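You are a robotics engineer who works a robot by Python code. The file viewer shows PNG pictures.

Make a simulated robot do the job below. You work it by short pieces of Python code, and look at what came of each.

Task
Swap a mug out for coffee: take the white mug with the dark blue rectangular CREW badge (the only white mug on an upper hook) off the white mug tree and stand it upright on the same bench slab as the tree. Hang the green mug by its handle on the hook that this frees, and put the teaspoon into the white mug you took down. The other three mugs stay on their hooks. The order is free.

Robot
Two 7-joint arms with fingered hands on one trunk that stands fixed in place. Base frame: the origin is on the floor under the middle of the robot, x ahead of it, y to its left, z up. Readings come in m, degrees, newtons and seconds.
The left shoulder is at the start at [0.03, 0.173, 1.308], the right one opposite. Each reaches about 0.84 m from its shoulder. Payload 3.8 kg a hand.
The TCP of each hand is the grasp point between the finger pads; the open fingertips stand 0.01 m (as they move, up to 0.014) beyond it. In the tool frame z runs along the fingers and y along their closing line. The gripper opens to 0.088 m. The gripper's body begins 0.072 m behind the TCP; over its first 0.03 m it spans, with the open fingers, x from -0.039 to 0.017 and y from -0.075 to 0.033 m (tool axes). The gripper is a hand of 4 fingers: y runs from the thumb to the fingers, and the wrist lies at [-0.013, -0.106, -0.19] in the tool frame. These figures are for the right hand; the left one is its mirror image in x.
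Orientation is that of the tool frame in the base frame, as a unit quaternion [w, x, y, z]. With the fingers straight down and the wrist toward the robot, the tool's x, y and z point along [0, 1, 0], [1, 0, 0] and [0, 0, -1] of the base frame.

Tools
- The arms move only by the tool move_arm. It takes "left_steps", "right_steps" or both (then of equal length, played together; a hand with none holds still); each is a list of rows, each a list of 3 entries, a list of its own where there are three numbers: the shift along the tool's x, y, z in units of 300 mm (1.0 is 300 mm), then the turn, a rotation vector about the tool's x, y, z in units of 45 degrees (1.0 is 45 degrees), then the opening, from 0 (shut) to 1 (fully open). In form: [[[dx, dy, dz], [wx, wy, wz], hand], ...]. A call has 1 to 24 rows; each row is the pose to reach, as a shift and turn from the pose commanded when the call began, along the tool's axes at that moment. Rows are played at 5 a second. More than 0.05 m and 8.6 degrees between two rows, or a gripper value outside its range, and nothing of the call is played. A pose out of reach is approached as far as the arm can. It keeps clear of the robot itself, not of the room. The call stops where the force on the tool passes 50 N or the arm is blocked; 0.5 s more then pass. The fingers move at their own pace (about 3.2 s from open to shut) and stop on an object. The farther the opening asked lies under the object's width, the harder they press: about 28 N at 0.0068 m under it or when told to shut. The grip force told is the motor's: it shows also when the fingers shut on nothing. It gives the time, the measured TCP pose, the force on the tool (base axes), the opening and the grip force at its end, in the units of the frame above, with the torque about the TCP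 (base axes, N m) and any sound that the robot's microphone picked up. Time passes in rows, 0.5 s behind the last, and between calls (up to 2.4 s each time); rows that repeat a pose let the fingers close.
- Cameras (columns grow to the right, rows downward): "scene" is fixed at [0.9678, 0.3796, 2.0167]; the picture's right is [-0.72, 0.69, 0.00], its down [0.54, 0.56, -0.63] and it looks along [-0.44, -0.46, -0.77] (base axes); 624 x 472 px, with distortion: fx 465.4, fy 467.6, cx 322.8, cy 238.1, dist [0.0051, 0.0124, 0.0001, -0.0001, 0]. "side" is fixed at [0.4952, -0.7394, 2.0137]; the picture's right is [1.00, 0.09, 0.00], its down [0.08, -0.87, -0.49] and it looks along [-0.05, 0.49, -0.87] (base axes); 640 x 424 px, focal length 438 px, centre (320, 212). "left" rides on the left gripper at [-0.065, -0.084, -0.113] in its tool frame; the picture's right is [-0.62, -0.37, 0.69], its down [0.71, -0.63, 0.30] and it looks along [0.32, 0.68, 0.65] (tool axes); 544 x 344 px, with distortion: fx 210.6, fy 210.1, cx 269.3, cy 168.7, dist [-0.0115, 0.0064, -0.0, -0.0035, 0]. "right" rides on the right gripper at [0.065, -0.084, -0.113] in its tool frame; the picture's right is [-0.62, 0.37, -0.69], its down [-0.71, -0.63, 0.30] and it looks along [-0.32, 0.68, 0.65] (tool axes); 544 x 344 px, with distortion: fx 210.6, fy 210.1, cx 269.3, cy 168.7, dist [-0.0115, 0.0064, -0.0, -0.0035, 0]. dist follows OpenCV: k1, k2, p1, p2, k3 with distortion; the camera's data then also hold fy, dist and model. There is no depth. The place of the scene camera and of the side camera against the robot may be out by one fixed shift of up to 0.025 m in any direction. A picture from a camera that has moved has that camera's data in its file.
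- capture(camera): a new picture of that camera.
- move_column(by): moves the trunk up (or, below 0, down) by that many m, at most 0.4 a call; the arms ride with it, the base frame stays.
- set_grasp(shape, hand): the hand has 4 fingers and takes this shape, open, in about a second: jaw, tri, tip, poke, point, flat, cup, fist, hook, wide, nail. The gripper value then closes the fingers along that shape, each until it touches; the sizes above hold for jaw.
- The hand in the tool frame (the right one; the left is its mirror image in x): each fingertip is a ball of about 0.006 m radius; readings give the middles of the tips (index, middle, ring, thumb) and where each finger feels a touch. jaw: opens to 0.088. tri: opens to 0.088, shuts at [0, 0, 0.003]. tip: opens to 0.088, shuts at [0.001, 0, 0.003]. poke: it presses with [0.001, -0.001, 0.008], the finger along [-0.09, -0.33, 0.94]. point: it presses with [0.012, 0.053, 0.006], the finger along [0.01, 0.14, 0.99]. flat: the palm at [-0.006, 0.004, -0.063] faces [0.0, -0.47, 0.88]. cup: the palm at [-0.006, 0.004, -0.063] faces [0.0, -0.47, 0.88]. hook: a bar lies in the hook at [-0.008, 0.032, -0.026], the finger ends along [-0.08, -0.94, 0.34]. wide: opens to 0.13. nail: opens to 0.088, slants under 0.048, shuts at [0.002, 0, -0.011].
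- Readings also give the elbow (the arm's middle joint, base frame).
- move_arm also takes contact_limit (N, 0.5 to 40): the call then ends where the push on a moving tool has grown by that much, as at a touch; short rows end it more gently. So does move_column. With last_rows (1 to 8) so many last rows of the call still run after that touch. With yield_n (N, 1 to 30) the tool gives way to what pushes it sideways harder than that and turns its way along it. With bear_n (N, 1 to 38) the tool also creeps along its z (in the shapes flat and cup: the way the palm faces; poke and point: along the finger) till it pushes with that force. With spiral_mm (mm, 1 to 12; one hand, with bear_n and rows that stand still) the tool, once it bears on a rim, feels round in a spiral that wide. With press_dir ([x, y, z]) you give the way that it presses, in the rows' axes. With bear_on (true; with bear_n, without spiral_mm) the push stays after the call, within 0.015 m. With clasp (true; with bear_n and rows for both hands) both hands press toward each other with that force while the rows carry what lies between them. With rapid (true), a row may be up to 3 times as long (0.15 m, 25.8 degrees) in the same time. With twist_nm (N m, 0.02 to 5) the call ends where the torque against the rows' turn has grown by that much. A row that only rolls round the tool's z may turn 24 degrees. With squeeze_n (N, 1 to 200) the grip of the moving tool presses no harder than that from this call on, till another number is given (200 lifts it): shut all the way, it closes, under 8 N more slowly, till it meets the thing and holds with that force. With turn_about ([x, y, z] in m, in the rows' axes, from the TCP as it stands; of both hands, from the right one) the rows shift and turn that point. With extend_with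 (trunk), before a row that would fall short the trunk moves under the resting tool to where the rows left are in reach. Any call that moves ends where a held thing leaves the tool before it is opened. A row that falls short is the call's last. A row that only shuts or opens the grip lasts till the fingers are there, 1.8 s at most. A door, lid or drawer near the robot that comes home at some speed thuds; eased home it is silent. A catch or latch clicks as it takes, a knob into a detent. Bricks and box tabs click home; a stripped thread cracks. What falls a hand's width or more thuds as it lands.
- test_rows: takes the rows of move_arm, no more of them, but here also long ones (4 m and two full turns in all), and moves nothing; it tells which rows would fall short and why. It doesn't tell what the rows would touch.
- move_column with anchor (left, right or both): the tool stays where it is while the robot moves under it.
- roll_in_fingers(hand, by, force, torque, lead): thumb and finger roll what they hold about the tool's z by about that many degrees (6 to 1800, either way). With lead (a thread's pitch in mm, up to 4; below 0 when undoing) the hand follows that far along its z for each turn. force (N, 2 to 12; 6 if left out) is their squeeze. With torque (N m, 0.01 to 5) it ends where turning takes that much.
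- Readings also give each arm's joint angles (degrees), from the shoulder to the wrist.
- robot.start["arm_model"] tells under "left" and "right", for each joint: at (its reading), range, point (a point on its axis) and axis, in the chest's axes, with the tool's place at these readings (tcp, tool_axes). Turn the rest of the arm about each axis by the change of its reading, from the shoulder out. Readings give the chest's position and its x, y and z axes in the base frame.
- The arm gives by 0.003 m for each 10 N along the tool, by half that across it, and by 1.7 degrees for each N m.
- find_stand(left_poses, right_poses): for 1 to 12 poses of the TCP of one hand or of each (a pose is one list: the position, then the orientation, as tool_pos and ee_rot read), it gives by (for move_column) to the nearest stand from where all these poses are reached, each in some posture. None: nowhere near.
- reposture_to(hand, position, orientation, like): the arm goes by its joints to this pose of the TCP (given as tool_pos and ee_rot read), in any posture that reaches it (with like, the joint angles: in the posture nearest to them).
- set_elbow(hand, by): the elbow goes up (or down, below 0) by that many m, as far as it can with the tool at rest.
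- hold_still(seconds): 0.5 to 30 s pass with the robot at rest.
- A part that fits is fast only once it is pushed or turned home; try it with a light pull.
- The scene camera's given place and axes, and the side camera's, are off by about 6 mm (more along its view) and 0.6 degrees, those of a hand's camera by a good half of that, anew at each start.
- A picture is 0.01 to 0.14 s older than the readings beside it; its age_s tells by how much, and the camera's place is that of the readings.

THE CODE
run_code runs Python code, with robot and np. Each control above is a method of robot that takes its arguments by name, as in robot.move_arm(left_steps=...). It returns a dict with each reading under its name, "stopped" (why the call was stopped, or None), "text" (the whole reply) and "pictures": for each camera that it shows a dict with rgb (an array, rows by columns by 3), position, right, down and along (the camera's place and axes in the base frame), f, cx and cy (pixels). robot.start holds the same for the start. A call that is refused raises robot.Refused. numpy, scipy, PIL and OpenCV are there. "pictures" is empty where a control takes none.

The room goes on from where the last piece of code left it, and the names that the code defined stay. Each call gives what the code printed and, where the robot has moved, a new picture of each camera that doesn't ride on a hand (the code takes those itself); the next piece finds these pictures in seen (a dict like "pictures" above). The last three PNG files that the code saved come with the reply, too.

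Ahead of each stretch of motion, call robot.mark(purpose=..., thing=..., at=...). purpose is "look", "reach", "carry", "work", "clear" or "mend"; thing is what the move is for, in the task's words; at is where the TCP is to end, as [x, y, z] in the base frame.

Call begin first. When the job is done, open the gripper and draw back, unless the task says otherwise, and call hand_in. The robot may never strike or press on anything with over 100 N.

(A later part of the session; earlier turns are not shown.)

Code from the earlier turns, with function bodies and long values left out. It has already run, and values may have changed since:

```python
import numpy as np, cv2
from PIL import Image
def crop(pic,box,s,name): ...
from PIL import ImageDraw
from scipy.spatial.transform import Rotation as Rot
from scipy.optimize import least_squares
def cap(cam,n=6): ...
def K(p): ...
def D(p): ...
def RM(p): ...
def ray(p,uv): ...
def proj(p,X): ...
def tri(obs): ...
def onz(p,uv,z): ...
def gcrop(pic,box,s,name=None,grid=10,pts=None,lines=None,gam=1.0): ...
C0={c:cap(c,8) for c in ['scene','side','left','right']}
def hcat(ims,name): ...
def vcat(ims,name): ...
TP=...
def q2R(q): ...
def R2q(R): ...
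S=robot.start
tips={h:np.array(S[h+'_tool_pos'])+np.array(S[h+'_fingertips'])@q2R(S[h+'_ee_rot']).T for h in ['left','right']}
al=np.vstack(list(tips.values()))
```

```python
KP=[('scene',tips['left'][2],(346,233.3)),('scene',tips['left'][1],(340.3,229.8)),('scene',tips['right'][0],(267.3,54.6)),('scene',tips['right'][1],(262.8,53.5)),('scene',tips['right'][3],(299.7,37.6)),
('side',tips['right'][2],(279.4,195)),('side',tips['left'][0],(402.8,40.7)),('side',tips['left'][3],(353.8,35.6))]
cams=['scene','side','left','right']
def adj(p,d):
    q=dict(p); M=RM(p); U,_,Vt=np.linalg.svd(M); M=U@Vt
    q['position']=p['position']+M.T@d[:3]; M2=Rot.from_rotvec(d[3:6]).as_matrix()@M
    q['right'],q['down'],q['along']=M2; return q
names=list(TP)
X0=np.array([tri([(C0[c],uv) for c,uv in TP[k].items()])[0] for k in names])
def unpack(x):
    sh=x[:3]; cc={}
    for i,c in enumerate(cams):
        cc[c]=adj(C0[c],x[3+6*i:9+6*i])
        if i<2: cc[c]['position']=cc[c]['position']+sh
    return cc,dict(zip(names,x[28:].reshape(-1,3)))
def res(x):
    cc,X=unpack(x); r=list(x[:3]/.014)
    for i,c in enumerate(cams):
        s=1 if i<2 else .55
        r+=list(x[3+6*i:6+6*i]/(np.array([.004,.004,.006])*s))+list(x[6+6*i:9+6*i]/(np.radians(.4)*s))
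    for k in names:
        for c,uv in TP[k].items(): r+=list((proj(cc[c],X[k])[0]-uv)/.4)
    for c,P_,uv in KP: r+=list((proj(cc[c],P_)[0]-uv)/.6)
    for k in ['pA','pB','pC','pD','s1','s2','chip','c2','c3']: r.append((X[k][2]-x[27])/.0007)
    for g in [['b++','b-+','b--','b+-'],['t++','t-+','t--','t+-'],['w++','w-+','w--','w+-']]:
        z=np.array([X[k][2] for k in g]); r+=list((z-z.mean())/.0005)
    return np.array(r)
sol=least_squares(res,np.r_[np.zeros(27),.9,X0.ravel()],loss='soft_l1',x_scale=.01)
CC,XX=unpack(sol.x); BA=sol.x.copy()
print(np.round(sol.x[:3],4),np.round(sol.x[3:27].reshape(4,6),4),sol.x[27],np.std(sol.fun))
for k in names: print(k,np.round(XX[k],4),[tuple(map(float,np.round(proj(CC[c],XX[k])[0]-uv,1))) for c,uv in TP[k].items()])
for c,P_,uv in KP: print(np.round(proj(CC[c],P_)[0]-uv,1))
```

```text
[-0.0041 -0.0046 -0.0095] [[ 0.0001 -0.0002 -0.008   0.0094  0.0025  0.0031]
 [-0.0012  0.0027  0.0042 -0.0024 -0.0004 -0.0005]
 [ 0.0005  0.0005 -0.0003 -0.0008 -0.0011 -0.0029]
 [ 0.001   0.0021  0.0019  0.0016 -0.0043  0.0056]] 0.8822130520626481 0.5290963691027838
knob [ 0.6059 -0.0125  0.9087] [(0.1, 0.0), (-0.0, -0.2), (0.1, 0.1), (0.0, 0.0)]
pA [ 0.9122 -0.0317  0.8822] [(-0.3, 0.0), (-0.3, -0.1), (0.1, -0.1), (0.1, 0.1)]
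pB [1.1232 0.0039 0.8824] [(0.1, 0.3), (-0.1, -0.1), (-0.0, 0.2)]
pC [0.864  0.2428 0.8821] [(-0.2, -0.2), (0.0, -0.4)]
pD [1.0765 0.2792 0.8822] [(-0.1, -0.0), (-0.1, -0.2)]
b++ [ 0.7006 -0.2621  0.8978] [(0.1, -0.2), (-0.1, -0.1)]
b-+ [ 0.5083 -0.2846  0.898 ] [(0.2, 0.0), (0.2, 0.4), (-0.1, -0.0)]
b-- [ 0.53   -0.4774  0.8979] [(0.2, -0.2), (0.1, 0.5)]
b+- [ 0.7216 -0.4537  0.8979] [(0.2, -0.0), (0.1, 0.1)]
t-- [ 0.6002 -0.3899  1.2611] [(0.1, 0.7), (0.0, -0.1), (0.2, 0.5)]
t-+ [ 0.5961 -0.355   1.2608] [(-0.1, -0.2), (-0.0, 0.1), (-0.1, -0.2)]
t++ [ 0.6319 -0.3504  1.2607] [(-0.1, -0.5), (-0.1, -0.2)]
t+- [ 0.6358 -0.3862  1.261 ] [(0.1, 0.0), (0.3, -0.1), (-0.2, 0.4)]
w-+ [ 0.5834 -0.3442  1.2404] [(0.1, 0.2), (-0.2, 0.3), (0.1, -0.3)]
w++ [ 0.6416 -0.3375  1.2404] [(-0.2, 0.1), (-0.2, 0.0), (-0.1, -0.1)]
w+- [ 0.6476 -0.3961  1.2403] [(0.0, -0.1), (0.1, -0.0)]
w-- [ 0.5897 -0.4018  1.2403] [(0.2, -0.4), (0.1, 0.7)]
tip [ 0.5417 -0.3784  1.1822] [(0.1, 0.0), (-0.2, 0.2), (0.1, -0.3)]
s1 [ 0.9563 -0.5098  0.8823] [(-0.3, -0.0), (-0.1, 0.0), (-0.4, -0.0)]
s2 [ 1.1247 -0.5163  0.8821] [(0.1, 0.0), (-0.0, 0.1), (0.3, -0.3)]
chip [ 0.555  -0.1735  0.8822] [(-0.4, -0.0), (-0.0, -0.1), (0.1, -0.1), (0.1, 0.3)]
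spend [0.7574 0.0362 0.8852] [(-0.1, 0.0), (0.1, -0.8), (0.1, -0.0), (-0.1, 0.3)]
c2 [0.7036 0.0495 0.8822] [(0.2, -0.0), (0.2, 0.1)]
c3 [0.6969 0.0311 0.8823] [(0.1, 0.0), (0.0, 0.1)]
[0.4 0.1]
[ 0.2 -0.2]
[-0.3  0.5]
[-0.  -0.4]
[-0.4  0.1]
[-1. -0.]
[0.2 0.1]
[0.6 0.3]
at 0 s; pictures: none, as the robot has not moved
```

```python
ZB=0.882
def px(o,s,L): return [(o[0]+x/s-.5,o[1]+y/s-.5) for x,y in L]
def circ(c,n,r,N=72):
    n=np.array(n,float);n/=np.linalg.norm(n);a=np.cross(n,[1,0,0.01]);a/=np.linalg.norm(a);b=np.cross(n,a)
    t=np.linspace(0,2*np.pi,N+1); return np.array(c)+r*(np.outer(np.cos(t),a)+np.outer(np.sin(t),b))
def dpoly(P2,uv):
    a=P2[:-1];b=P2[1:];d=b-a;t=np.clip(((uv-a)*d).sum(1)/((d*d).sum(1)+1e-12),0,1);return np.linalg.norm(a+d*t[:,None]-uv,axis=1).min()
def sph(az,el): return np.array([np.cos(el)*np.cos(az),np.cos(el)*np.sin(az),np.sin(el)])
def fitcirc(obs,x0,fixn=None):
    def f(x):
        n=fixn if fixn is not None else sph(x[4],x[5]); Cc=circ(x[:3],n,x[3],144)
        return [dpoly(proj(p,Cc),np.array(uv)) for p,L in obs for uv in L]
    s=least_squares(f,x0,x_scale=[.01,.01,.01,.01,.2,.2][:len(x0)]); return s.x,np.round(s.fun,1)
wobs=[(CC['scene'],px((170,160),7,[(590,284),(625,300),(645,360),(635,410),(600,465),(550,487),(505,470),(487,415),(497,360),(535,305)])),
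(CC['right'],px((110,100),7,[(520,262),(538,280),(520,325),(470,380),(410,418),(370,428),(353,408),(375,360),(420,315),(470,278)])),
(CC['side'],px((335,220),8,[(160,212),(230,201),(300,196),(360,203)]))]
xw,e=fitcirc(wobs,[.56,-.33,1.1,.04,1.68,.2]); print(xw[:4],np.degrees(xw[4:]),e)
gobs=[(CC['scene'],px((270,255),7,[(340,85),(438,165),(340,247),(241,170),(272,108),(408,107),(408,226),(272,226)])),
(CC['side'],px((320,165),9,[(215,245),(88,355),(340,355),(215,467),(125,275),(305,277)])),
(CC['right'],px((30,45),6,[(190,376),(85,450),(363,480),(260,562),(140,530),(300,402),(120,393)])),
(CC['left'],px((350,170-690/5.5),5.5,[(860,804),(709,900),(930,1053),(1030,860),(770,1000),(750,833)]))]
xg,e=fitcirc(gobs,[.49,-.12,.97,.04],fixn=[0,0,1]); print(xg,e)
nw=sph(*xw[4:])
Ls=[circ(xw[:3],nw,xw[3]+.002),circ(xw[:3]-.09*nw,nw,xw[3]+.002),circ(xg[:3],[0,0,1],xg[3]+.002),circ([xg[0],xg[1],ZB],[0,0,1],xg[3]+.002)]
hcat([gcrop(CC['scene'],(210,170,280,240),8,lines=Ls),gcrop(CC['side'],(340,235,400,305),8,lines=Ls),gcrop(CC['right'],(150,125,225,195),8,lines=Ls)],'a.png')
hcat([gcrop(CC['scene'],(290,255,345,315),9,lines=Ls),gcrop(CC['side'],(320,180,375,240),9,lines=Ls),gcrop(CC['right'],(35,95,100,155),9,lines=Ls)],'b.png')
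```

```text
[ 0.55158699 -0.32706547  1.11537879  0.0391382 ] [101.00321627  15.47688098] [0.3 0.1 0.1 0.2 0.2 0.3 0.4 0.3 0.1 0.3 0.2 0.5 0.2 0.6 0.3 0.  0.2 0.3
 0.2 0.3 0.5 0.4 0.3 0.6]
[ 0.49586871 -0.1348578   0.97280805  0.03793271] [0.2 0.1 0.7 0.1 0.1 0.2 0.3 0.5 0.4 0.1 0.1 0.3 0.3 0.6 0.3 0.2 0.4 1.
 0.6 0.1 0.2 0.1 0.4 0.  1.3 0.4 0.5]
at 0 s; pictures: a.png, b.png
```

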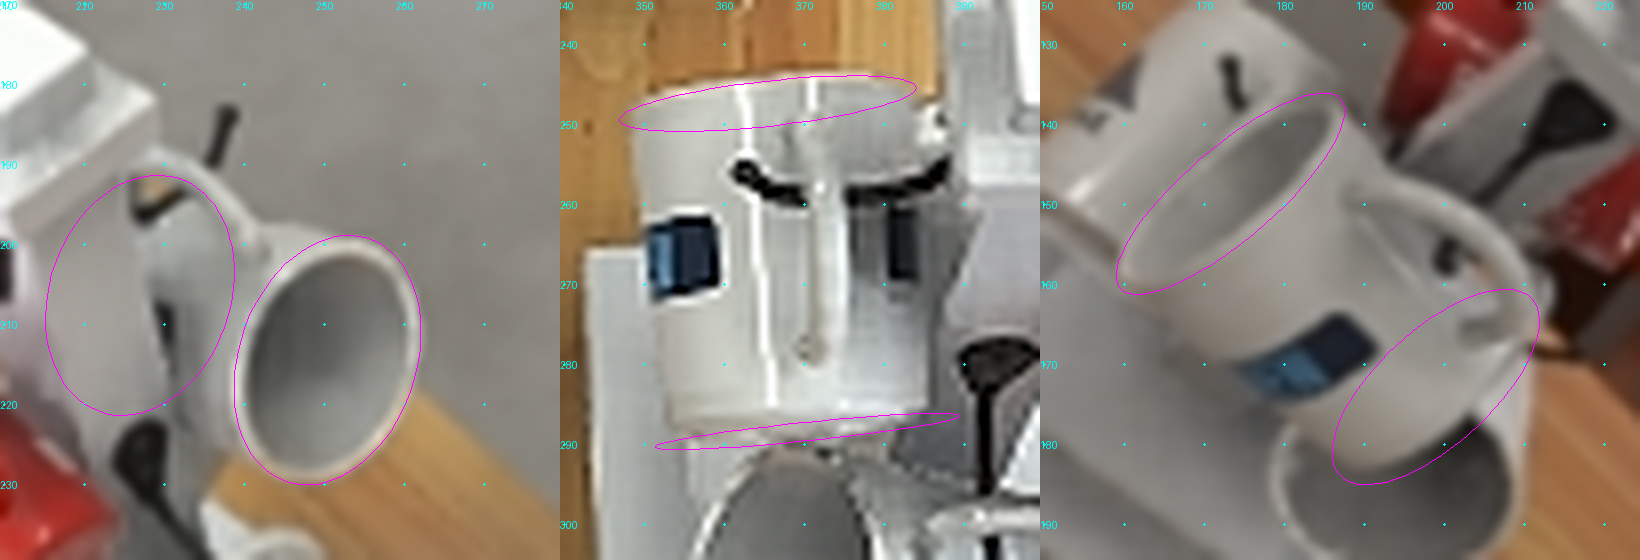

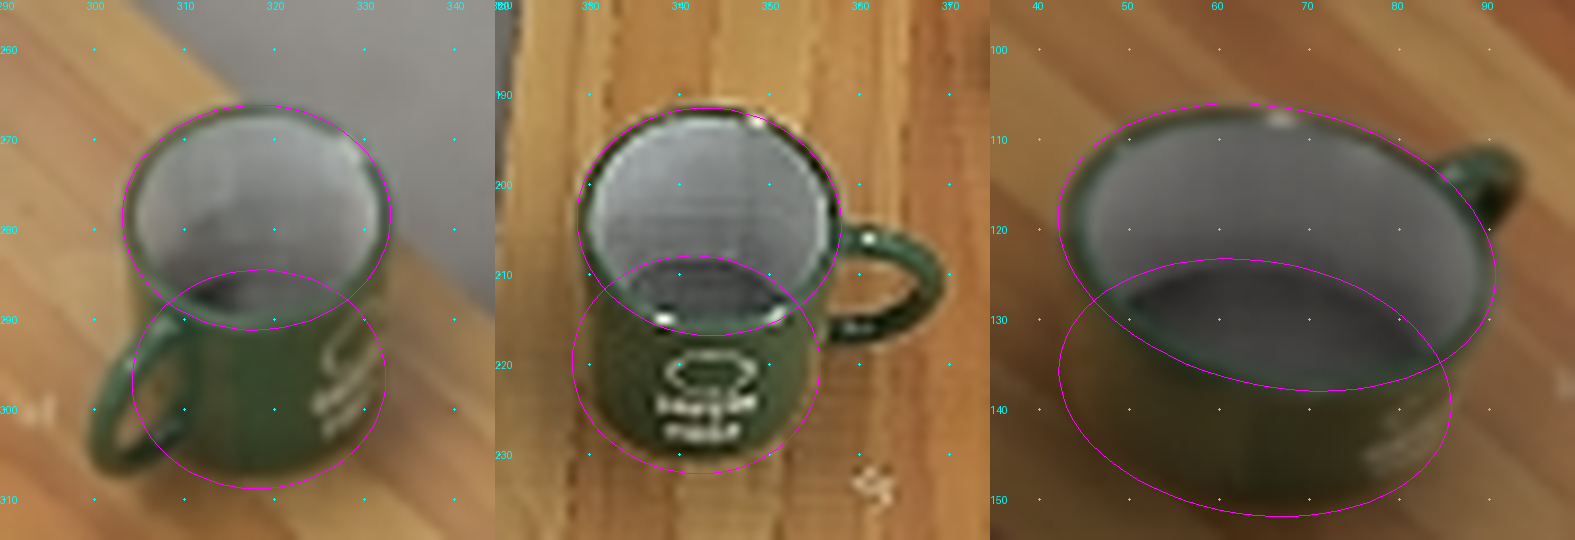

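```python
def onplane(p,uv,P0,n):
    d=ray(p,uv); return p['position']+d*(np.dot(np.array(P0)-p['position'],n)/np.dot(d,n))
TC=np.mean([XX[k] for k in ['w++','w-+','w--','w+-']],0); print(TC)
th=np.radians(6.3); U=np.array([-np.cos(th),-np.sin(th),0]); V=np.array([-np.sin(th),np.cos(th),0]); Z=np.array([0,0,1.])
def tf(X): X=np.array(X)-[TC[0],TC[1],0]; return np.round([X@U,X@V,X[2]],4)
print('tip',tf(XX['tip']))
for uv in px((335,220),8,[(225,292),(245,308),(270,317),(330,315),(360,313),(400,303),(425,290)]): print('side',tf(onplane(CC['side'],uv,XX['tip'],V)))
for uv in px((170,160),7,[(479,170),(468,205),(435,240),(405,258)]): print('scene',tf(onplane(CC['scene'],uv,XX['tip'],V)))
for uv in px((170,160),7,[(278,305),(268,345),(243,385),(190,413),(160,408)]): print('scene red',tf(onplane(CC['scene'],uv,XX['tip'],V)))
for uv in px((335,220),8,[(808,284),(785,294),(755,304),(697,312)]): print('side red',tf(onplane(CC['side'],uv,XX['tip'],V)))
print('rim',tf(xw[:3]))
# white handle
print(tri([(CC['right'],px((110,100),7,[(655,465)])[0]),(CC['side'],px((335,220),8,[(295,472)])[0])]))
X,e=tri([(CC['right'],px((110,100),7,[(555,345)])[0]),(CC['side'],px((335,220),8,[(285,255)])[0]),(CC['scene'],px((170,160),7,[(505,285)])[0])]);print(X,tf(X),e)
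for u in [.054,.058]:
    P0=TC+U*u
    print([list(tf(onplane(CC['right'],uv,P0,U))[1:]) for uv in px((110,100),7,[(555,345),(600,342),(650,360),(690,400),(703,440),(685,465),(655,465)])])
    print([list(tf(onplane(CC['scene'],uv,P0,U))[1:]) for uv in px((170,160),7,[(505,285),(490,255),(460,225),(425,209),(400,212)])])
# green handle
gt,e=tri([(CC['side'],(369.3,210.5)),(CC['scene'],(299.3,304)),(CC['left'],(464,190.3)),(CC['right'],(93.3,112.3))]);print(gt,e,np.degrees(np.arctan2(gt[1]-xg[1],gt[0]-xg[0])))
ga=np.arctan2(gt[1]-xg[1],gt[0]-xg[0]); gh=np.array([np.cos(ga),np.sin(ga),0]); gn=np.cross(Z,gh)
for nm,L in [('c',[(345,372),(380,374),(415,385),(437,412),(425,440),(390,460),(345,465)]),('in',[(345,388),(380,388),(410,398),(421,415),(405,438),(375,449),(340,451)])]:
    print(nm,[(round(float((X-xg[:3])@gh),4),round(float(X[2]-ZB),4)) for X in [onplane(CC['side'],uv,xg[:3],gn) for uv in px((320,165),9,L)]])
print([(round(float((X-xg[:3])@gh),4),round(float(X[2]-ZB),4)) for X in [onplane(CC['scene'],uv,xg[:3],gn) for uv in px((270,255),7,[(275,252),(245,278),(222,320),(220,350),(240,358),(275,335)])]])
# spoon
for o in [dict(scene=(297.8,349),side=(394.8,197.3),left=(407.7,193.5),right=(93.3,86.7)),dict(scene=(294.4,367),side=(408,189.6),left=(388.5,190.3),right=(95.6,74)),TP['spend']]:
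    print(tri([(CC[c],uv) for c,uv in o.items()]))
# bench edges
for uv in [(297,420),(311,280),(324,165),(440,330),(433,170)]: print(onz(CC['side'],uv,ZB))
print('peg',tri([(CC['side'],(368.5,136)),(CC['scene'],(378,369))]))
for uv in [(358,420),(385,418),(392,378),(412,380)]: print(onz(CC['scene'],uv,ZB+.03))
```

```text
[ 0.61557209 -0.36991741  1.24038302]
tip [ 7.4300e-02 -3.0000e-04  1.1822e+00]
side [ 7.4000e-02 -3.0000e-04  1.1831e+00]
side [ 6.8000e-02 -3.0000e-04  1.1728e+00]
side [ 6.1000e-02 -3.0000e-04  1.1668e+00]
side [ 4.5700e-02 -3.0000e-04  1.1675e+00]
side [ 3.8000e-02 -3.0000e-04  1.1685e+00]
side [ 2.8500e-02 -3.0000e-04  1.1746e+00]
side [ 2.3200e-02 -3.0000e-04  1.1826e+00]
scene [ 7.4000e-02 -3.0000e-04  1.1826e+00]
scene [ 6.6300e-02 -3.0000e-04  1.1708e+00]
scene [ 4.9200e-02 -3.0000e-04  1.1663e+00]
scene [ 3.5000e-02 -3.0000e-04  1.1683e+00]
scene red [-1.9600e-02 -3.0000e-04  1.1886e+00]
scene red [-2.7600e-02 -3.0000e-04  1.1749e+00]
scene red [-4.1300e-02 -3.0000e-04  1.1659e+00]
scene red [-6.3700e-02 -3.0000e-04  1.1708e+00]
scene red [-7.3700e-02 -3.0000e-04  1.1821e+00]
side red [-7.4000e-02 -3.0000e-04  1.1829e+00]
side red [-6.9600e-02 -3.0000e-04  1.1768e+00]
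side red [-6.3200e-02 -3.0000e-04  1.1707e+00]
side red [-4.920e-02 -3.000e-04  1.166e+00]
rim [0.0589 0.0496 1.1154]
(array([ 0.56640845, -0.40333853,  1.12833726]), [array([-0. ,  0.1]), array([ 0.1, -0.1])])
[ 0.55713554 -0.35125943  1.15242879] [0.056  0.025  1.1524] [array([0.8, 0.1]), array([-1. , -0.6]), array([-0.3,  0.6])]
[[np.float64(0.0259), np.float64(1.1478)], [np.float64(0.0178), np.float64(1.1658)], [np.float64(0.0037), np.float64(1.1763)], [np.float64(-0.0146), np.float64(1.174)], [np.float64(-0.0286), np.float64(1.1615)], [np.float64(-0.0329), np.float64(1.143)], [np.float64(-0.0271), np.float64(1.1309)]]
[[np.float64(0.0296), np.float64(1.1594)], [np.float64(0.0242), np.float64(1.1711)], [np.float64(0.0099), np.float64(1.1769)], [np.float64(-0.0094), np.float64(1.1724)], [np.float64(-0.0255), np.float64(1.1603)]]
[[np.float64(0.0265), np.float64(1.1538)], [np.float64(0.0186), np.float64(1.1715)], [np.float64(0.0046), np.float64(1.1819)], [np.float64(-0.0134), np.float64(1.1796)], [np.float64(-0.0272), np.float64(1.1673)], [np.float64(-0.0315), np.float64(1.149)], [np.float64(-0.0258), np.float64(1.1371)]]
[[np.float64(0.0241), np.float64(1.1523)], [np.float64(0.0186), np.float64(1.1642)], [np.float64(0.0042), np.float64(1.17)], [np.float64(-0.0153), np.float64(1.1654)], [np.float64(-0.0315), np.float64(1.1533)]]
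[ 0.57025816 -0.12720689  0.9359985 ] [array([ 0.1, -0. ]), array([0.4, 0. ]), array([-0.2, -0.8]), array([-0.2,  0.2])] 5.872185339921584
c [(0.0404, 0.08), (0.0512, 0.0787), (0.0625, 0.0718), (0.0709, 0.055), (0.0688, 0.0373), (0.0589, 0.0245), (0.0448, 0.0214)]
in [(0.0412, 0.0703), (0.0519, 0.0701), (0.0617, 0.0639), (0.0661, 0.0532), (0.0624, 0.0387), (0.0535, 0.0317), (0.0426, 0.0306)]
[(0.0377, 0.0763), (0.0547, 0.0785), (0.0683, 0.0654), (0.0705, 0.0462), (0.06, 0.0267), (0.0398, 0.0182)]
(array([ 0.64735921, -0.05081037,  0.89386215]), [array([0., 0.]), array([0.3, 0. ]), array([ 0.3, -0.6]), array([-1. , -0.2])])
(array([ 0.68519074, -0.02146318,  0.89320733]), [array([-0. , -0.4]), array([-0.1,  0.5]), array([-0.6,  0.2]), array([-0.1, -0.2])])
(array([0.75769334, 0.0360345 , 0.88460533]), [array([-0.2,  0.1]), array([ 0.1, -0.6]), array([ 0.2, -0.1]), array([-0. ,  0.5])])
[ 0.4294911  -0.66965349  0.882     ]
[ 0.42601805 -0.32673619  0.882     ]
[0.42682594 0.05427123 0.882     ]
[ 0.76679048 -0.42940455  0.882     ]
[0.76501087 0.0672795  0.882     ]
peg (array([0.55548223, 0.137736  , 0.93759566]), [array([-0.5, -0.3]), array([-0.7,  0.3])])
[0.66855963 0.18321869 0.912     ]
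[0.61997653 0.22319664 0.912     ]
[0.53614401 0.17157478 0.912     ]
[0.50459394 0.20846466 0.912     ]
at 0 s; pictures: none, as the robot has not moved
```

```python
def ortho(p,O,a,b,ra,rb,s=4000,gam=.7,step=.01):
    A,B=np.meshgrid(np.arange(ra[0],ra[1],1/s),np.arange(rb[0],rb[1],1/s))
    X=np.array(O)+A.reshape(-1,1)*a+B.reshape(-1,1)*b
    Xc=(X-p['position'])@RM(p).T; x=Xc[:,0]/Xc[:,2]; y=Xc[:,1]/Xc[:,2]; k=D(p); r2=x*x+y*y; g=1+k[0]*r2+k[1]*r2**2
    xd=x*g+2*k[2]*x*y+k[3]*(r2+2*x*x); yd=y*g+k[2]*(r2+2*y*y)+2*k[3]*x*y
    u=(xd*p['f']+p['cx']).reshape(A.shape).astype(np.float32); v=(yd*p.get('fy',p['f'])+p['cy']).reshape(A.shape).astype(np.float32)
    im=cv2.remap(np.asarray(p['rgb']),u,v,cv2.INTER_CUBIC); im=Image.fromarray((255*(im/255.)**gam).astype(np.uint8)); d=ImageDraw.Draw(im)
    for i in np.arange(np.ceil(ra[0]/step),ra[1]/step):
        x=(i*step-ra[0])*s; d.text((x-6,0),'%d'%round(i*step*1000),fill=(0,255,255))
        for j in np.arange(np.ceil(rb[0]/step),rb[1]/step):
            y=(j*step-rb[0])*s; d.ellipse((x-1,y-1,x+1,y+1),fill=(0,255,255))
    for j in np.arange(np.ceil(rb[0]/step),rb[1]/step): d.text((0,(j*step-rb[0])*s-5),'%d'%round(j*step*1000),fill=(0,255,255))
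    return im
RL=q2R(S['left_ee_rot']);RR=q2R(S['right_ee_rot']);PL=np.array(S['left_tool_pos']);PR=np.array(S['right_tool_pos'])
hcat([ortho(CC['side'],PL-RL[:,0]*.003,RL[:,1],RL[:,2],(-.08,.08),(-.11,.02)),ortho(CC['scene'],PR+RR[:,0]*.003,RR[:,1],RR[:,2],(-.08,.08),(-.11,.02))],'a.png')
hcat([ortho(CC['left'],PL-RL[:,0]*.003,RL[:,1],RL[:,2],(-.08,.08),(-.11,.02)),gcrop(CC['scene'],(325,60,460,245),4,gam=.7,grid=20)],'b.png')
gcrop(CC['side'],(60,20,300,220),4,'c.png',gam=.7,grid=20)
```

```text
at 0 s; pictures: a.png, b.png, c.png
```

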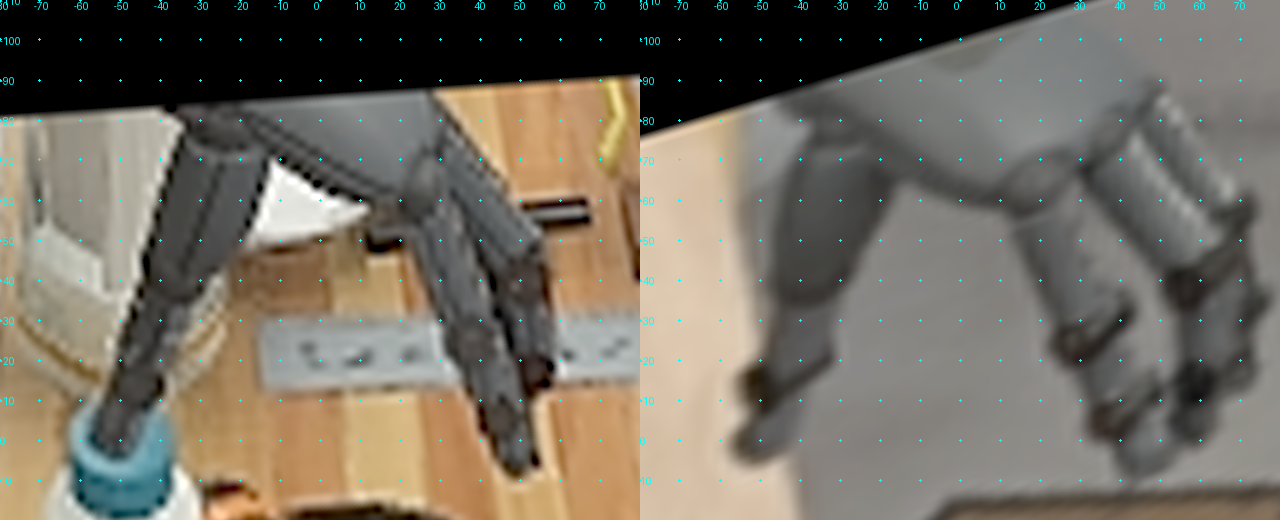

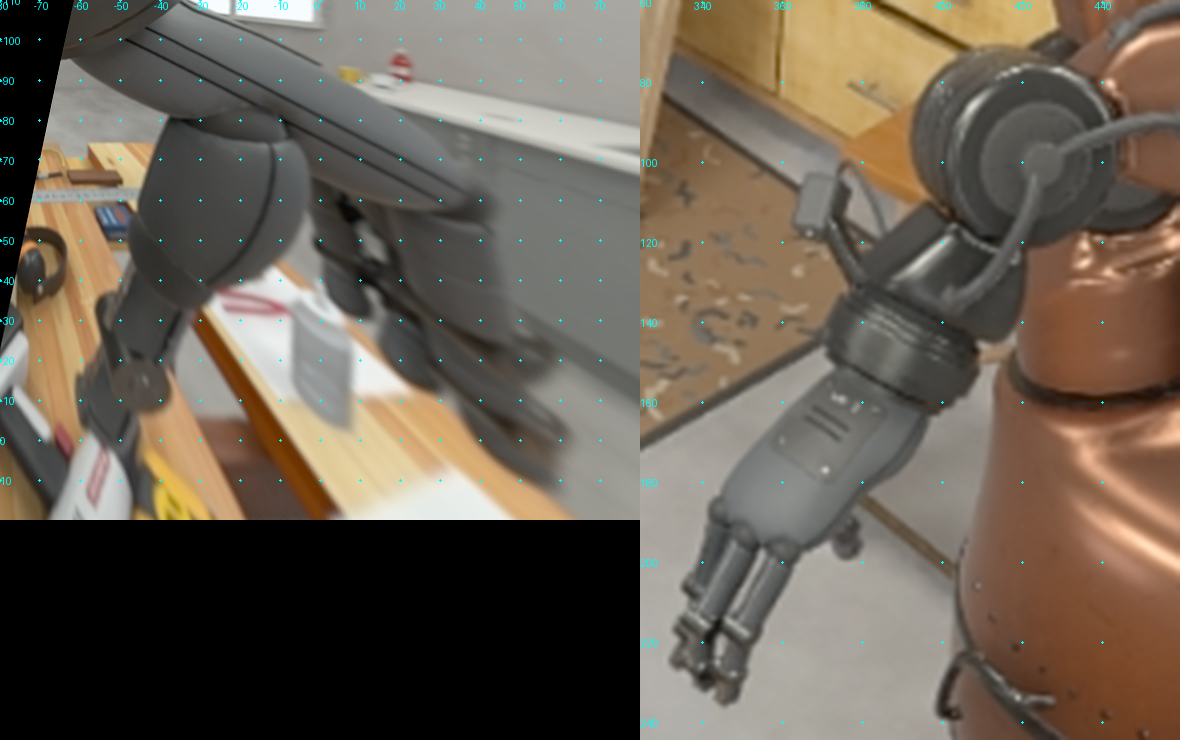

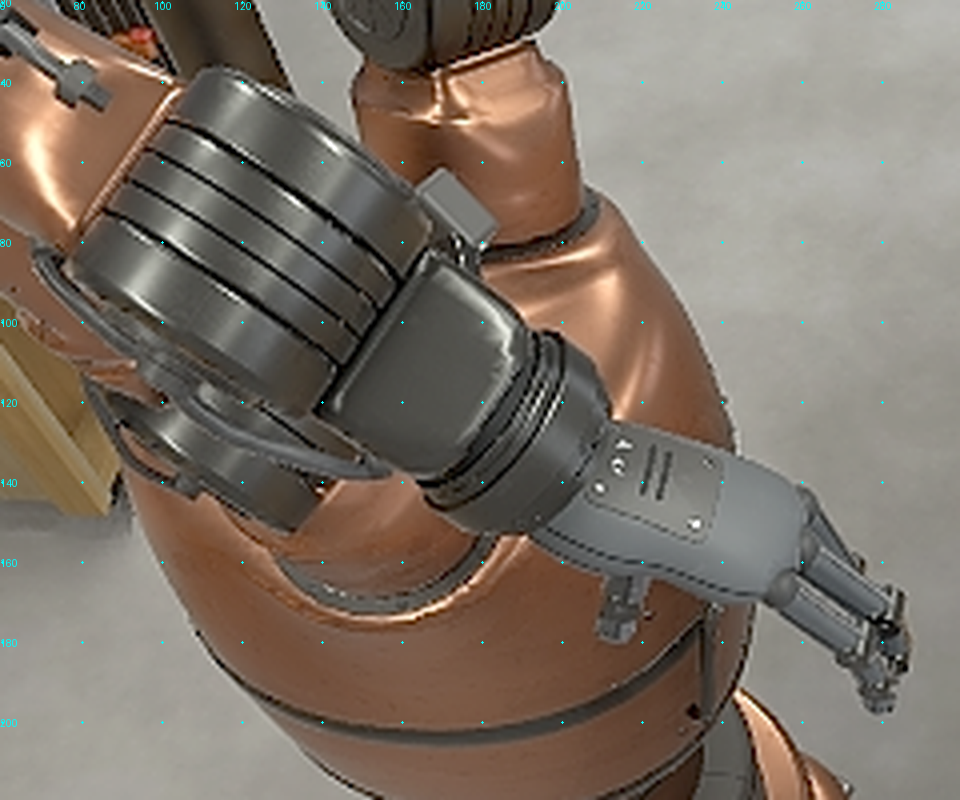

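```python
AM=S['arm_model']
def fk(h,q,chest=np.array([0.0008,-0.0005,1.3094])):
    m=AM[h]; R=np.eye(3); t=np.zeros(3); pts=[]
    for i in range(7):
        p=np.array(m['point'][i]);a=np.array(m['axis'][i]);a=a/np.linalg.norm(a)
        pts.append(R@p+t+chest)
        Ri=Rot.from_rotvec(a*np.radians(q[i]-m['at'][i])).as_matrix(); t=t+R@(p-Ri@p); R=R@Ri
    return R@np.array(m['tcp'])+t+chest, R@np.array(m['tool_axes']).T, np.array(pts)
def ik(h,P,R,q0,chest=np.array([0.0008,-0.0005,1.3094]),w=1e-4):
    rg=np.array(AM[h]['range']); q0=np.clip(q0,rg[:,0]+.1,rg[:,1]-.1)
    def f(q):
        p,r,_=fk(h,q,chest); return np.r_[(p-P)*5,Rot.from_matrix(R.T@r).as_rotvec(),(q-q0)*w]
    s=least_squares(f,q0,bounds=(rg[:,0],rg[:,1]),x_scale=30); return s.x,np.linalg.norm(s.fun[:3])/5,np.degrees(np.linalg.norm(s.fun[3:6]))
tobs=[(CC['scene'],px((170,160),7,[(372,652),(420,675),(460,730),(472,790),(458,830),(425,840),(375,810),(340,750),(333,700),(348,662)])),
      (CC['right'],px((110,100),7,[(440,172),(490,198),(530,232)]))]
xt,e=fitcirc(tobs,[.65,-.31,1.02,.04,.1,.25]); print('trail rim',xt[:4],tf(xt[:3]),np.degrees(xt[4:]),e)
nt=sph(*xt[4:]); print(tf(xt[:3]-.09*nt))
def mugframe(rim,a,hup):
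    a=np.array(a,float);a/=np.linalg.norm(a);h=np.array(hup,float);h=h-a*(h@a);h/=np.linalg.norm(h)
    return np.array(rim,float),np.column_stack([h,np.cross(a,h),a])   # x handle, z axis, origin rim centre
def grasp_in_mug(phi,depth=.04,tilt=5,rw=.038,c=-.004):
    # pinch direction: phi from the handle, toward h x a
    p=np.array([np.cos(np.radians(phi)),-np.sin(np.radians(phi)),0]); z=np.array([0,0,-1.]); x=np.cross(p,z)
    R=np.column_stack([x,p,z])@Rot.from_rotvec([np.radians(tilt),0,0]).as_matrix()
    return p*(rw+.0005)+z*depth-c*x,R
aw=sph(np.radians(97),np.radians(15)); MW=mugframe(xw[:3],aw,Z); MG=mugframe(xg[:3],Z,gh)
def comp(A,B): return A[0]+A[1]@B[0],A[1]@B[1]
def inv(A): return -A[1].T@A[0],A[1].T
def track(h,q,A,B,n=12,chest=np.array([0.0008,-0.0005,1.3094])):
    rv=Rot.from_matrix(A[1].T@B[1]).as_rotvec()
    for t in np.linspace(0,1,n+1)[1:]:
        q,e1,e2=ik(h,A[0]+t*(B[0]-A[0]),A[1]@Rot.from_rotvec(rv*t).as_matrix(),q,chest)
    return q,e1,e2,np.degrees(np.linalg.norm(rv))
for phi in [75,90,105,120,135,150]:
    G=grasp_in_mug(phi); T=comp(MW,G)
    q,e1,e2,ang=track('right',np.array(S['right_joint angles']),(PR,RR),T)
    print(phi,'white',np.round(T[0],3),np.round(q),round(e1,4),round(e2,1),round(ang),np.round(fk('right',q)[2][[3,5]],3).tolist())
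    T2=comp(MG,G); q,e1,e2,ang=track('right',q,T,T2)
    print('   green',np.round(T2[0],3),np.round(q),round(e1,4),round(e2,1),round(ang),np.round(fk('right',q)[2][[3,5]],3).tolist())
print(grasp_in_mug(135)[1]@np.array([0,0,-1]))
```

```text
trail rim [ 0.66526771 -0.29980874  1.02549945  0.03664114] [-0.0571  0.0642  1.0255] [ 4.56259619 25.55939033] [0.  0.7 0.1 0.5 0.7 0.2 0.6 0.2 0.3 0.5 1.1 0.6 0.2]
[0.0241 0.0667 0.9867]
75 white [ 0.521 -0.373  1.118] [   7.   79.    4.   59.   91. -115.   34.] 0.0 0.0 159 [[0.351, -0.22, 1.323], [0.578, -0.164, 1.136]]
   green [ 0.513 -0.169  0.933] [ 13.  73.  20.  92.  80. -65. -33.] 0.0 0.0 111 [[0.343, -0.251, 1.351], [0.47, -0.091, 1.131]]
90 white [ 0.518 -0.371  1.109] [  12.   78.   14.   59.   89. -115.   48.] 0.0 0.0 171 [[0.348, -0.239, 1.32], [0.583, -0.167, 1.148]]
   green [ 0.504 -0.173  0.933] [ 17.  76.  27.  89.  83. -75. -26.] 0.0 0.0 111 [[0.342, -0.263, 1.327], [0.482, -0.086, 1.131]]
105 white [ 0.518 -0.369  1.099] [   3.   76.   -4.   60.  -71.  100. -120.] 0.0 0.0 177 [[0.351, -0.208, 1.346], [0.584, -0.17, 1.161]]
   green [ 0.494 -0.174  0.933] [   1.   70.    6.  100.  -90.   58. -172.] 0.0201 13.5 111 [[0.346, -0.202, 1.38], [0.432, -0.078, 1.12]]
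120 white [ 0.521 -0.366  1.09 ] [   4.   73.   -2.   62.  -69.   93. -106.] 0.0 0.0 165 [[0.349, -0.214, 1.358], [0.581, -0.174, 1.173]]
   green [ 0.484 -0.172  0.933] [  18.   77.   30.   91.  -90.   81. -172.] 0.0162 9.5 111 [[0.341, -0.267, 1.319], [0.468, -0.073, 1.129]]
135 white [ 0.526 -0.363  1.081] [  4.  70.  -2.  66. -68.  85. -93.] 0.0 0.0 153 [[0.345, -0.221, 1.372], [0.575, -0.178, 1.185]]
   green [ 0.475 -0.167  0.933] [  26.   86.   46.   82.  -90.   95. -172.] 0.0069 3.5 111 [[0.331, -0.287, 1.267], [0.507, -0.085, 1.132]]
150 white [ 0.533 -0.36   1.075] [  4.  68.  -1.  70. -70.  77. -79.] 0.0 0.0 141 [[0.341, -0.227, 1.387], [0.567, -0.181, 1.194]]
   green [ 0.467 -0.161  0.933] [  14.   79.   25.   74.  -62.   81. -172.] 0.0 0.0 111 [[0.347, -0.245, 1.316], [0.532, -0.098, 1.131]]
[-0.06162842 -0.06162842  0.9961947 ]
at 0 s; pictures: none, as the robot has not moved
```

```python
G=grasp_in_mug(130); TW=comp(MW,G); TG=comp(MG,G)
PRE=(TW[0]+aw*.10,TW[1])
qW,_,_=ik('right',*TW,np.array([4,70,-2,66,112,-85,87.]))
qP,e1,e2=ik('right',*PRE,qW); print(np.round(qW),np.round(qP),e1,e2,PRE[0])
q0=np.array(S['right_joint angles'])
for t in np.linspace(0,1,11):
    p,r,pts=fk('right',q0+t*(qP-q0)); print(round(t,1),np.round(p,3),np.round(pts[5],3),np.round(pts[3],3))
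def rows_from(T0,poses,ops):
    out=[]
    for (p,R),o in zip(poses,ops):
        out.append([(T0[1].T@(p-T0[0])/.3).tolist(),(Rot.from_matrix(T0[1].T@R).as_rotvec()/np.radians(45)).tolist(),float(o)])
    return out
r=robot.test_rows(right_steps=rows_from((PR,RR),[PRE,TW],[.4,.4])); print(r['text'],[k for k in r])
r=robot.test_rows(right_steps=rows_from((PR,RR),[PRE,TW,(TW[0]+U*.06+Z*.03,TW[1]),(TG[0]+Z*.1,TG[1]),TG],[.4]*5)); print(r['text'])
```

```text
[  4.  71.  -2.  65. 112. -88.  83.] [ -5.  71.   1.  68. 117. -95.  89.] 1.1755285825317103e-06 0.00018018437751535834 [ 0.51201519 -0.26787933  1.10996362]
0.0 [ 0.349 -0.4    1.469] [ 0.244 -0.413  1.659] [-0.011 -0.26   1.62 ]
0.1 [ 0.45  -0.382  1.476] [ 0.299 -0.416  1.63 ] [ 0.031 -0.284  1.615]
0.2 [ 0.537 -0.369  1.485] [ 0.354 -0.409  1.596] [ 0.075 -0.3    1.605]
0.3 [ 0.61  -0.367  1.484] [ 0.407 -0.392  1.558] [ 0.121 -0.309  1.591]
0.4 [ 0.666 -0.374  1.464] [ 0.455 -0.365  1.515] [ 0.166 -0.309  1.572]
0.5 [ 0.702 -0.384  1.421] [ 0.496 -0.331  1.47 ] [ 0.209 -0.302  1.549]
0.6 [ 0.713 -0.388  1.356] [ 0.53  -0.288  1.421] [ 0.248 -0.287  1.522]
0.7 [ 0.696 -0.379  1.28 ] [ 0.555 -0.24   1.37 ] [ 0.282 -0.265  1.492]
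0.8 [ 0.653 -0.356  1.205] [ 0.57  -0.188  1.317] [ 0.311 -0.238  1.46 ]
0.9 [ 0.588 -0.318  1.146] [ 0.573 -0.135  1.262] [ 0.332 -0.207  1.425]
1.0 [ 0.512 -0.268  1.11 ] [ 0.566 -0.081  1.207] [ 0.345 -0.173  1.388]
every row is in reach
right fingertips at the last pose, as now bent (base frame): [[0.481, -0.367, 1.056], [0.489, -0.364, 1.045], [0.497, -0.358, 1.035], [0.56, -0.364, 1.115]] ['stopped', 'text', 'every row is in reach', 'right fingertips at the last pose, as now bent (base frame)', 'pictures']
every row is in reach
right fingertips at the last pose, as now bent (base frame): [[0.452, -0.212, 0.926], [0.44, -0.205, 0.925], [0.428, -0.197, 0.928], [0.503, -0.127, 0.936]]
at 0 s; pictures: scene, side
```

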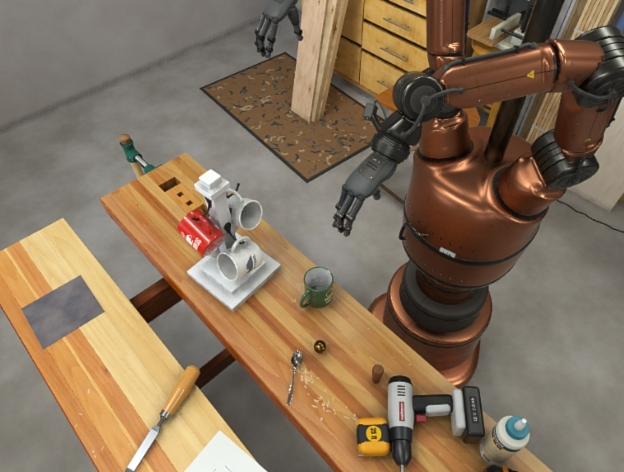

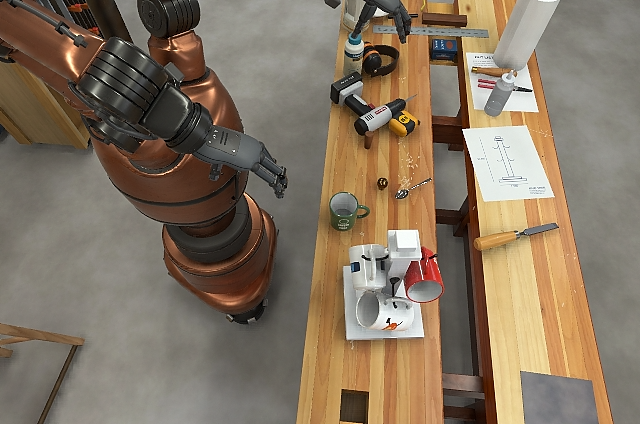

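```python
def ik_j3(h,P,R,q0,j3,chest=np.array([0.0008,-0.0005,1.3094])):
    def f(q):
        p,r,_=fk(h,q,chest); return np.r_[(p-P)*5,Rot.from_matrix(R.T@r).as_rotvec(),(q[2]-j3)*.01]
    s=least_squares(f,q0,x_scale=30); return s.x,np.abs(s.fun).max()
for phi in [130,140,150,160]:
    T=comp(MG,grasp_in_mug(phi)); q=np.array([14,79,0,74,-62,81,-172.])
    for j3 in [0,20,40,60,80]:
        q,e=ik_j3('right',*T,q,j3); print(phi,np.round(q),round(e,4),np.round(fk('right',q)[2][3],3))
for phi in [100,110,120,130]:
    T=comp(MG,grasp_in_mug(phi))
    r=robot.test_rows(right_steps=rows_from((PR,RR),[PRE,TW,(TW[0]+U*.06+Z*.03,TW[1]),(T[0]+Z*.1,T[1]),T],[.4]*5)); print(phi,r['text'])
```

```text
130 [  -2.   74.   -0.   78.  -50.   65. -192.] 0.0 [ 0.35  -0.18   1.363]
130 [  11.   77.   20.   78.  -68.   76. -185.] 0.0 [ 0.349 -0.233  1.332]
130 [  23.   84.   40.   78.  -86.   91. -182.] 0.0 [ 0.338 -0.275  1.283]
130 [  32.   95.   60.   78. -105.  107. -183.] 0.0 [ 0.317 -0.294  1.216]
130 [  38.  110.   80.   78. -129.  123. -192.] 0.0 [ 0.288 -0.281  1.145]
140 [  -2.   75.    0.   76.  -44.   67. -188.] 0.0 [ 0.351 -0.181  1.359]
140 [  11.   77.   20.   76.  -63.   77. -179.] 0.0 [ 0.349 -0.233  1.329]
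140 [  23.   84.   40.   76.  -81.   91. -175.] 0.0 [ 0.338 -0.273  1.281]
140 [  32.   95.   60.   76. -100.  107. -175.] 0.0 [ 0.318 -0.292  1.217]
140 [  37.  110.   80.   76. -123.  122. -182.] 0.0 [ 0.292 -0.28   1.149]
150 [  -1.   76.    0.   74.  -38.   68. -183.] 0.0 [ 0.352 -0.184  1.355]
150 [  11.   78.   20.   74.  -57.   78. -174.] 0.0 [ 0.349 -0.234  1.326]
150 [  23.   84.   40.   74.  -76.   90. -168.] 0.0 [ 0.338 -0.272  1.28 ]
150 [  32.   95.   60.   74.  -94.  106. -167.] 0.0 [ 0.319 -0.291  1.218]
150 [  37.  109.   80.   74. -117.  121. -171.] 0.0 [ 0.294 -0.28   1.153]
160 [  -0.   76.    0.   73.  -33.   69. -178.] 0.0 [ 0.352 -0.187  1.352]
160 [  12.   78.   20.   73.  -52.   78. -168.] 0.0 [ 0.349 -0.236  1.324]
160 [  23.   84.   40.   73.  -71.   89. -161.] 0.0 [ 0.338 -0.273  1.279]
160 [  31.   95.   60.   73.  -89.  104. -159.] 0.0 [ 0.319 -0.291  1.219]
160 [  36.  108.   80.   73. -111.  119. -162.] 0.0 [ 0.296 -0.28   1.156]
100 every row is in reach
right fingertips at the last pose, as now bent (base frame): [[0.496, -0.222, 0.926], [0.482, -0.222, 0.925], [0.468, -0.221, 0.928], [0.498, -0.123, 0.936]]
110 every row is in reach
right fingertips at the last pose, as now bent (base frame): [[0.481, -0.221, 0.926], [0.467, -0.219, 0.925], [0.453, -0.216, 0.928], [0.5, -0.124, 0.936]]
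120 every row is in reach
right fingertips at the last pose, as now bent (base frame): [[0.466, -0.218, 0.926], [0.453, -0.213, 0.925], [0.44, -0.207, 0.928], [0.502, -0.126, 0.936]]
130 every row is in reach
right fingertips at the last pose, as now bent (base frame): [[0.452, -0.212, 0.926], [0.44, -0.205, 0.925], [0.428, -0.197, 0.928], [0.503, -0.127, 0.936]]
at 0 s; pictures: scene, side
```

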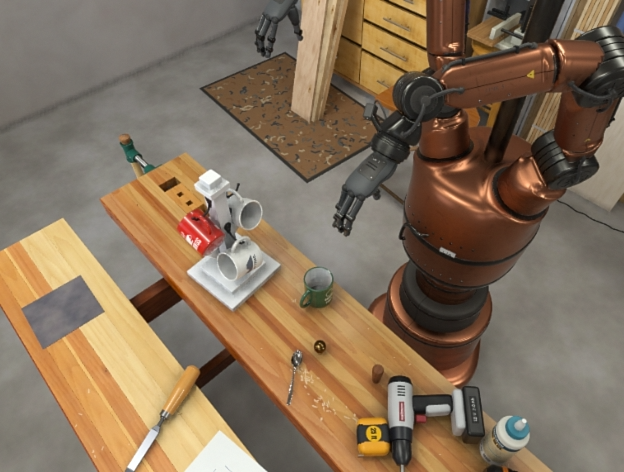

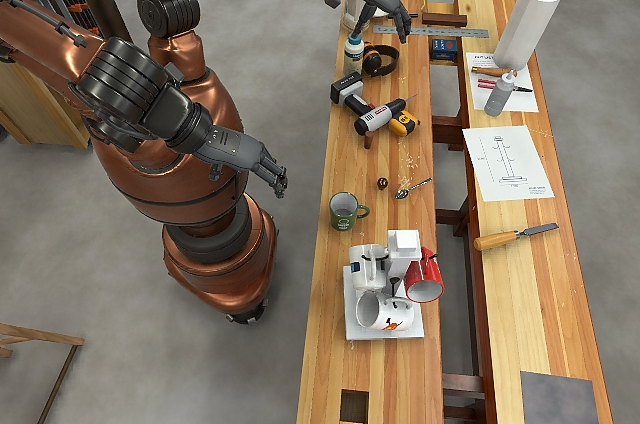

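```python
from scipy.spatial.transform import Slerp
def bez(P,t):
    P=[np.array(p,float) for p in P]
    while len(P)>1: P=[a+(b-a)*t for a,b in zip(P[:-1],P[1:])]
    return P[0]
def rint(A,B,t): return A@Rot.from_rotvec(Rot.from_matrix(A.T@B).as_rotvec()*t).as_matrix()
def rang(A,B): return np.degrees(Rot.from_matrix(A.T@B).magnitude())
def sample(f,dp=.04,da=8.0,n=None,ease=(1,1)):
    ts=np.linspace(0,1,201); Ps=[f(t) for t in ts]
    c=np.r_[0,np.cumsum([max(np.linalg.norm(b[0]-a[0])/dp,rang(a[1],b[1])/da) for a,b in zip(Ps[:-1],Ps[1:])])]
    if n is None: n=max(2,int(np.ceil(c[-1]+.5*sum(ease))))
    w=np.ones(n)
    for i in range(ease[0]): w[i]*=(i+1)/(ease[0]+1)
    for i in range(ease[1]): w[-1-i]*=(i+1)/(ease[1]+1)
    s=np.cumsum(w)/w.sum()*c[-1]
    return [f(t) for t in np.interp(s,c,ts)]
def sim(h,q,poses,chest=np.array([0.0008,-0.0005,1.3094]),pr=True):
    for p,R in poses:
        q,e1,e2=ik(h,p,R,q,chest,w=3e-4); pts=fk(h,q,chest)[2]
        if pr: print(np.round(p,3),np.round(q).astype(int),round(e1,4),round(e2,1),np.round(pts[5],3),np.round(pts[3],3))
    return q
PRE=(TW[0]+aw*.085,TW[1])
path=sample(lambda t:(bez([PR,[.40,-.33,1.38],[.47,-.26,1.17],PRE[0]],t),rint(RR,PRE[1],t)),da=8.3)
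print(len(path)); sim('right',q0,path)
T100=comp(MG,grasp_in_mug(100))
r=robot.test_rows(right_steps=rows_from((PR,RR),path+[(T100[0]+Z*.1,T100[1]),T100],[.4]*24)); print(r['text'])
# a path that surely stays in the first branch, as a control
qA,_,_=ik('right',*PRE,np.array([-5,71,1,68,-63,95,-91.]))
pa=[fk('right',q0+t*(qA-q0))[:2] for t in np.linspace(0,1,9)[1:]]
r=robot.test_rows(right_steps=rows_from((PR,RR),pa+[(T100[0]+Z*.1,T100[1]),T100],[.4]*24)); print(r['text'])
```

```text
20
[ 0.354 -0.395  1.461] [ 29 -13   4  94   1  60 -36] 0.0 0.0 [ 0.256 -0.409  1.655] [-0.003 -0.264  1.62 ]
[ 0.362 -0.384  1.445] [ 28 -10   6  93  -2  63 -38] 0.0 0.0 [ 0.283 -0.4    1.647] [ 0.013 -0.272  1.618]
[ 0.371 -0.373  1.427] [ 27  -7   8  93  -6  65 -39] 0.0 0.0 [ 0.31  -0.388  1.636] [ 0.031 -0.28   1.616]
[ 0.379 -0.362  1.409] [ 25  -3  10  92 -10  67 -41] 0.0 0.0 [ 0.338 -0.374  1.622] [ 0.051 -0.288  1.613]
[ 0.388 -0.352  1.388] [ 23   2  12  92 -14  70 -42] 0.0 0.0 [ 0.366 -0.359  1.605] [ 0.073 -0.294  1.608]
[ 0.397 -0.342  1.367] [ 21   6  13  91 -18  72 -43] 0.0 0.0 [ 0.394 -0.341  1.585] [ 0.097 -0.299  1.601]
[ 0.406 -0.332  1.346] [ 19  11  14  90 -23  74 -44] 0.0 0.0 [ 0.42  -0.322  1.563] [ 0.123 -0.302  1.593]
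[ 0.416 -0.323  1.323] [ 17  16  14  89 -27  76 -46] 0.0 0.0 [ 0.446 -0.302  1.538] [ 0.15  -0.303  1.583]
[ 0.425 -0.314  1.301] [ 15  21  14  88 -30  78 -48] 0.0 0.0 [ 0.47  -0.281  1.511] [ 0.177 -0.3    1.57 ]
[ 0.434 -0.307  1.278] [ 13  27  14  87 -34  80 -50] 0.0 0.0 [ 0.492 -0.259  1.482] [ 0.204 -0.295  1.555]
[ 0.443 -0.3    1.256] [ 11  32  14  85 -38  82 -53] 0.0 0.0 [ 0.512 -0.236  1.452] [ 0.23  -0.288  1.539]
[ 0.453 -0.293  1.234] [  9  38  13  83 -41  85 -56] 0.0 0.0 [ 0.529 -0.214  1.421] [ 0.254 -0.278  1.521]
[ 0.461 -0.288  1.212] [  7  43  13  80 -44  87 -60] 0.0 0.0 [ 0.544 -0.193  1.39 ] [ 0.275 -0.266  1.501]
[ 0.47  -0.284  1.192] [  5  48  12  78 -48  89 -64] 0.0 0.0 [ 0.556 -0.172  1.358] [ 0.294 -0.254  1.481]
[ 0.479 -0.281  1.173] [  4  54  11  75 -51  91 -68] 0.0 0.0 [ 0.565 -0.153  1.327] [ 0.31 -0.24  1.46]
[ 0.487 -0.279  1.155] [  2  58  10  73 -54  93 -73] 0.0 0.0 [ 0.57  -0.136  1.296] [ 0.323 -0.227  1.439]
[ 0.495 -0.278  1.138] [  1  63   8  71 -58  94 -78] 0.0 0.0 [ 0.573 -0.121  1.267] [ 0.333 -0.214  1.42 ]
[ 0.503 -0.279  1.124] [  0  66   7  69 -61  95 -83] 0.0 0.0 [ 0.573 -0.108  1.24 ] [ 0.34  -0.203  1.403]
[ 0.51  -0.281  1.111] [ -1  69   6  68 -65  96 -88] 0.0 0.0 [ 0.57  -0.099  1.215] [ 0.345 -0.193  1.388]
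[ 0.514 -0.282  1.106] [ -1  71   5  68 -67  96 -91] 0.0 0.0 [ 0.568 -0.095  1.203] [ 0.346 -0.189  1.382]
every row is in reach
right fingertips at the last pose, as now bent (base frame): [[0.496, -0.222, 0.926], [0.482, -0.222, 0.925], [0.468, -0.221, 0.928], [0.498, -0.123, 0.936]]
every row is in reach
right fingertips at the last pose, as now bent (base frame): [[0.496, -0.222, 0.926], [0.482, -0.222, 0.925], [0.468, -0.221, 0.928], [0.498, -0.123, 0.936]]
at 0 s; pictures: scene, side
```

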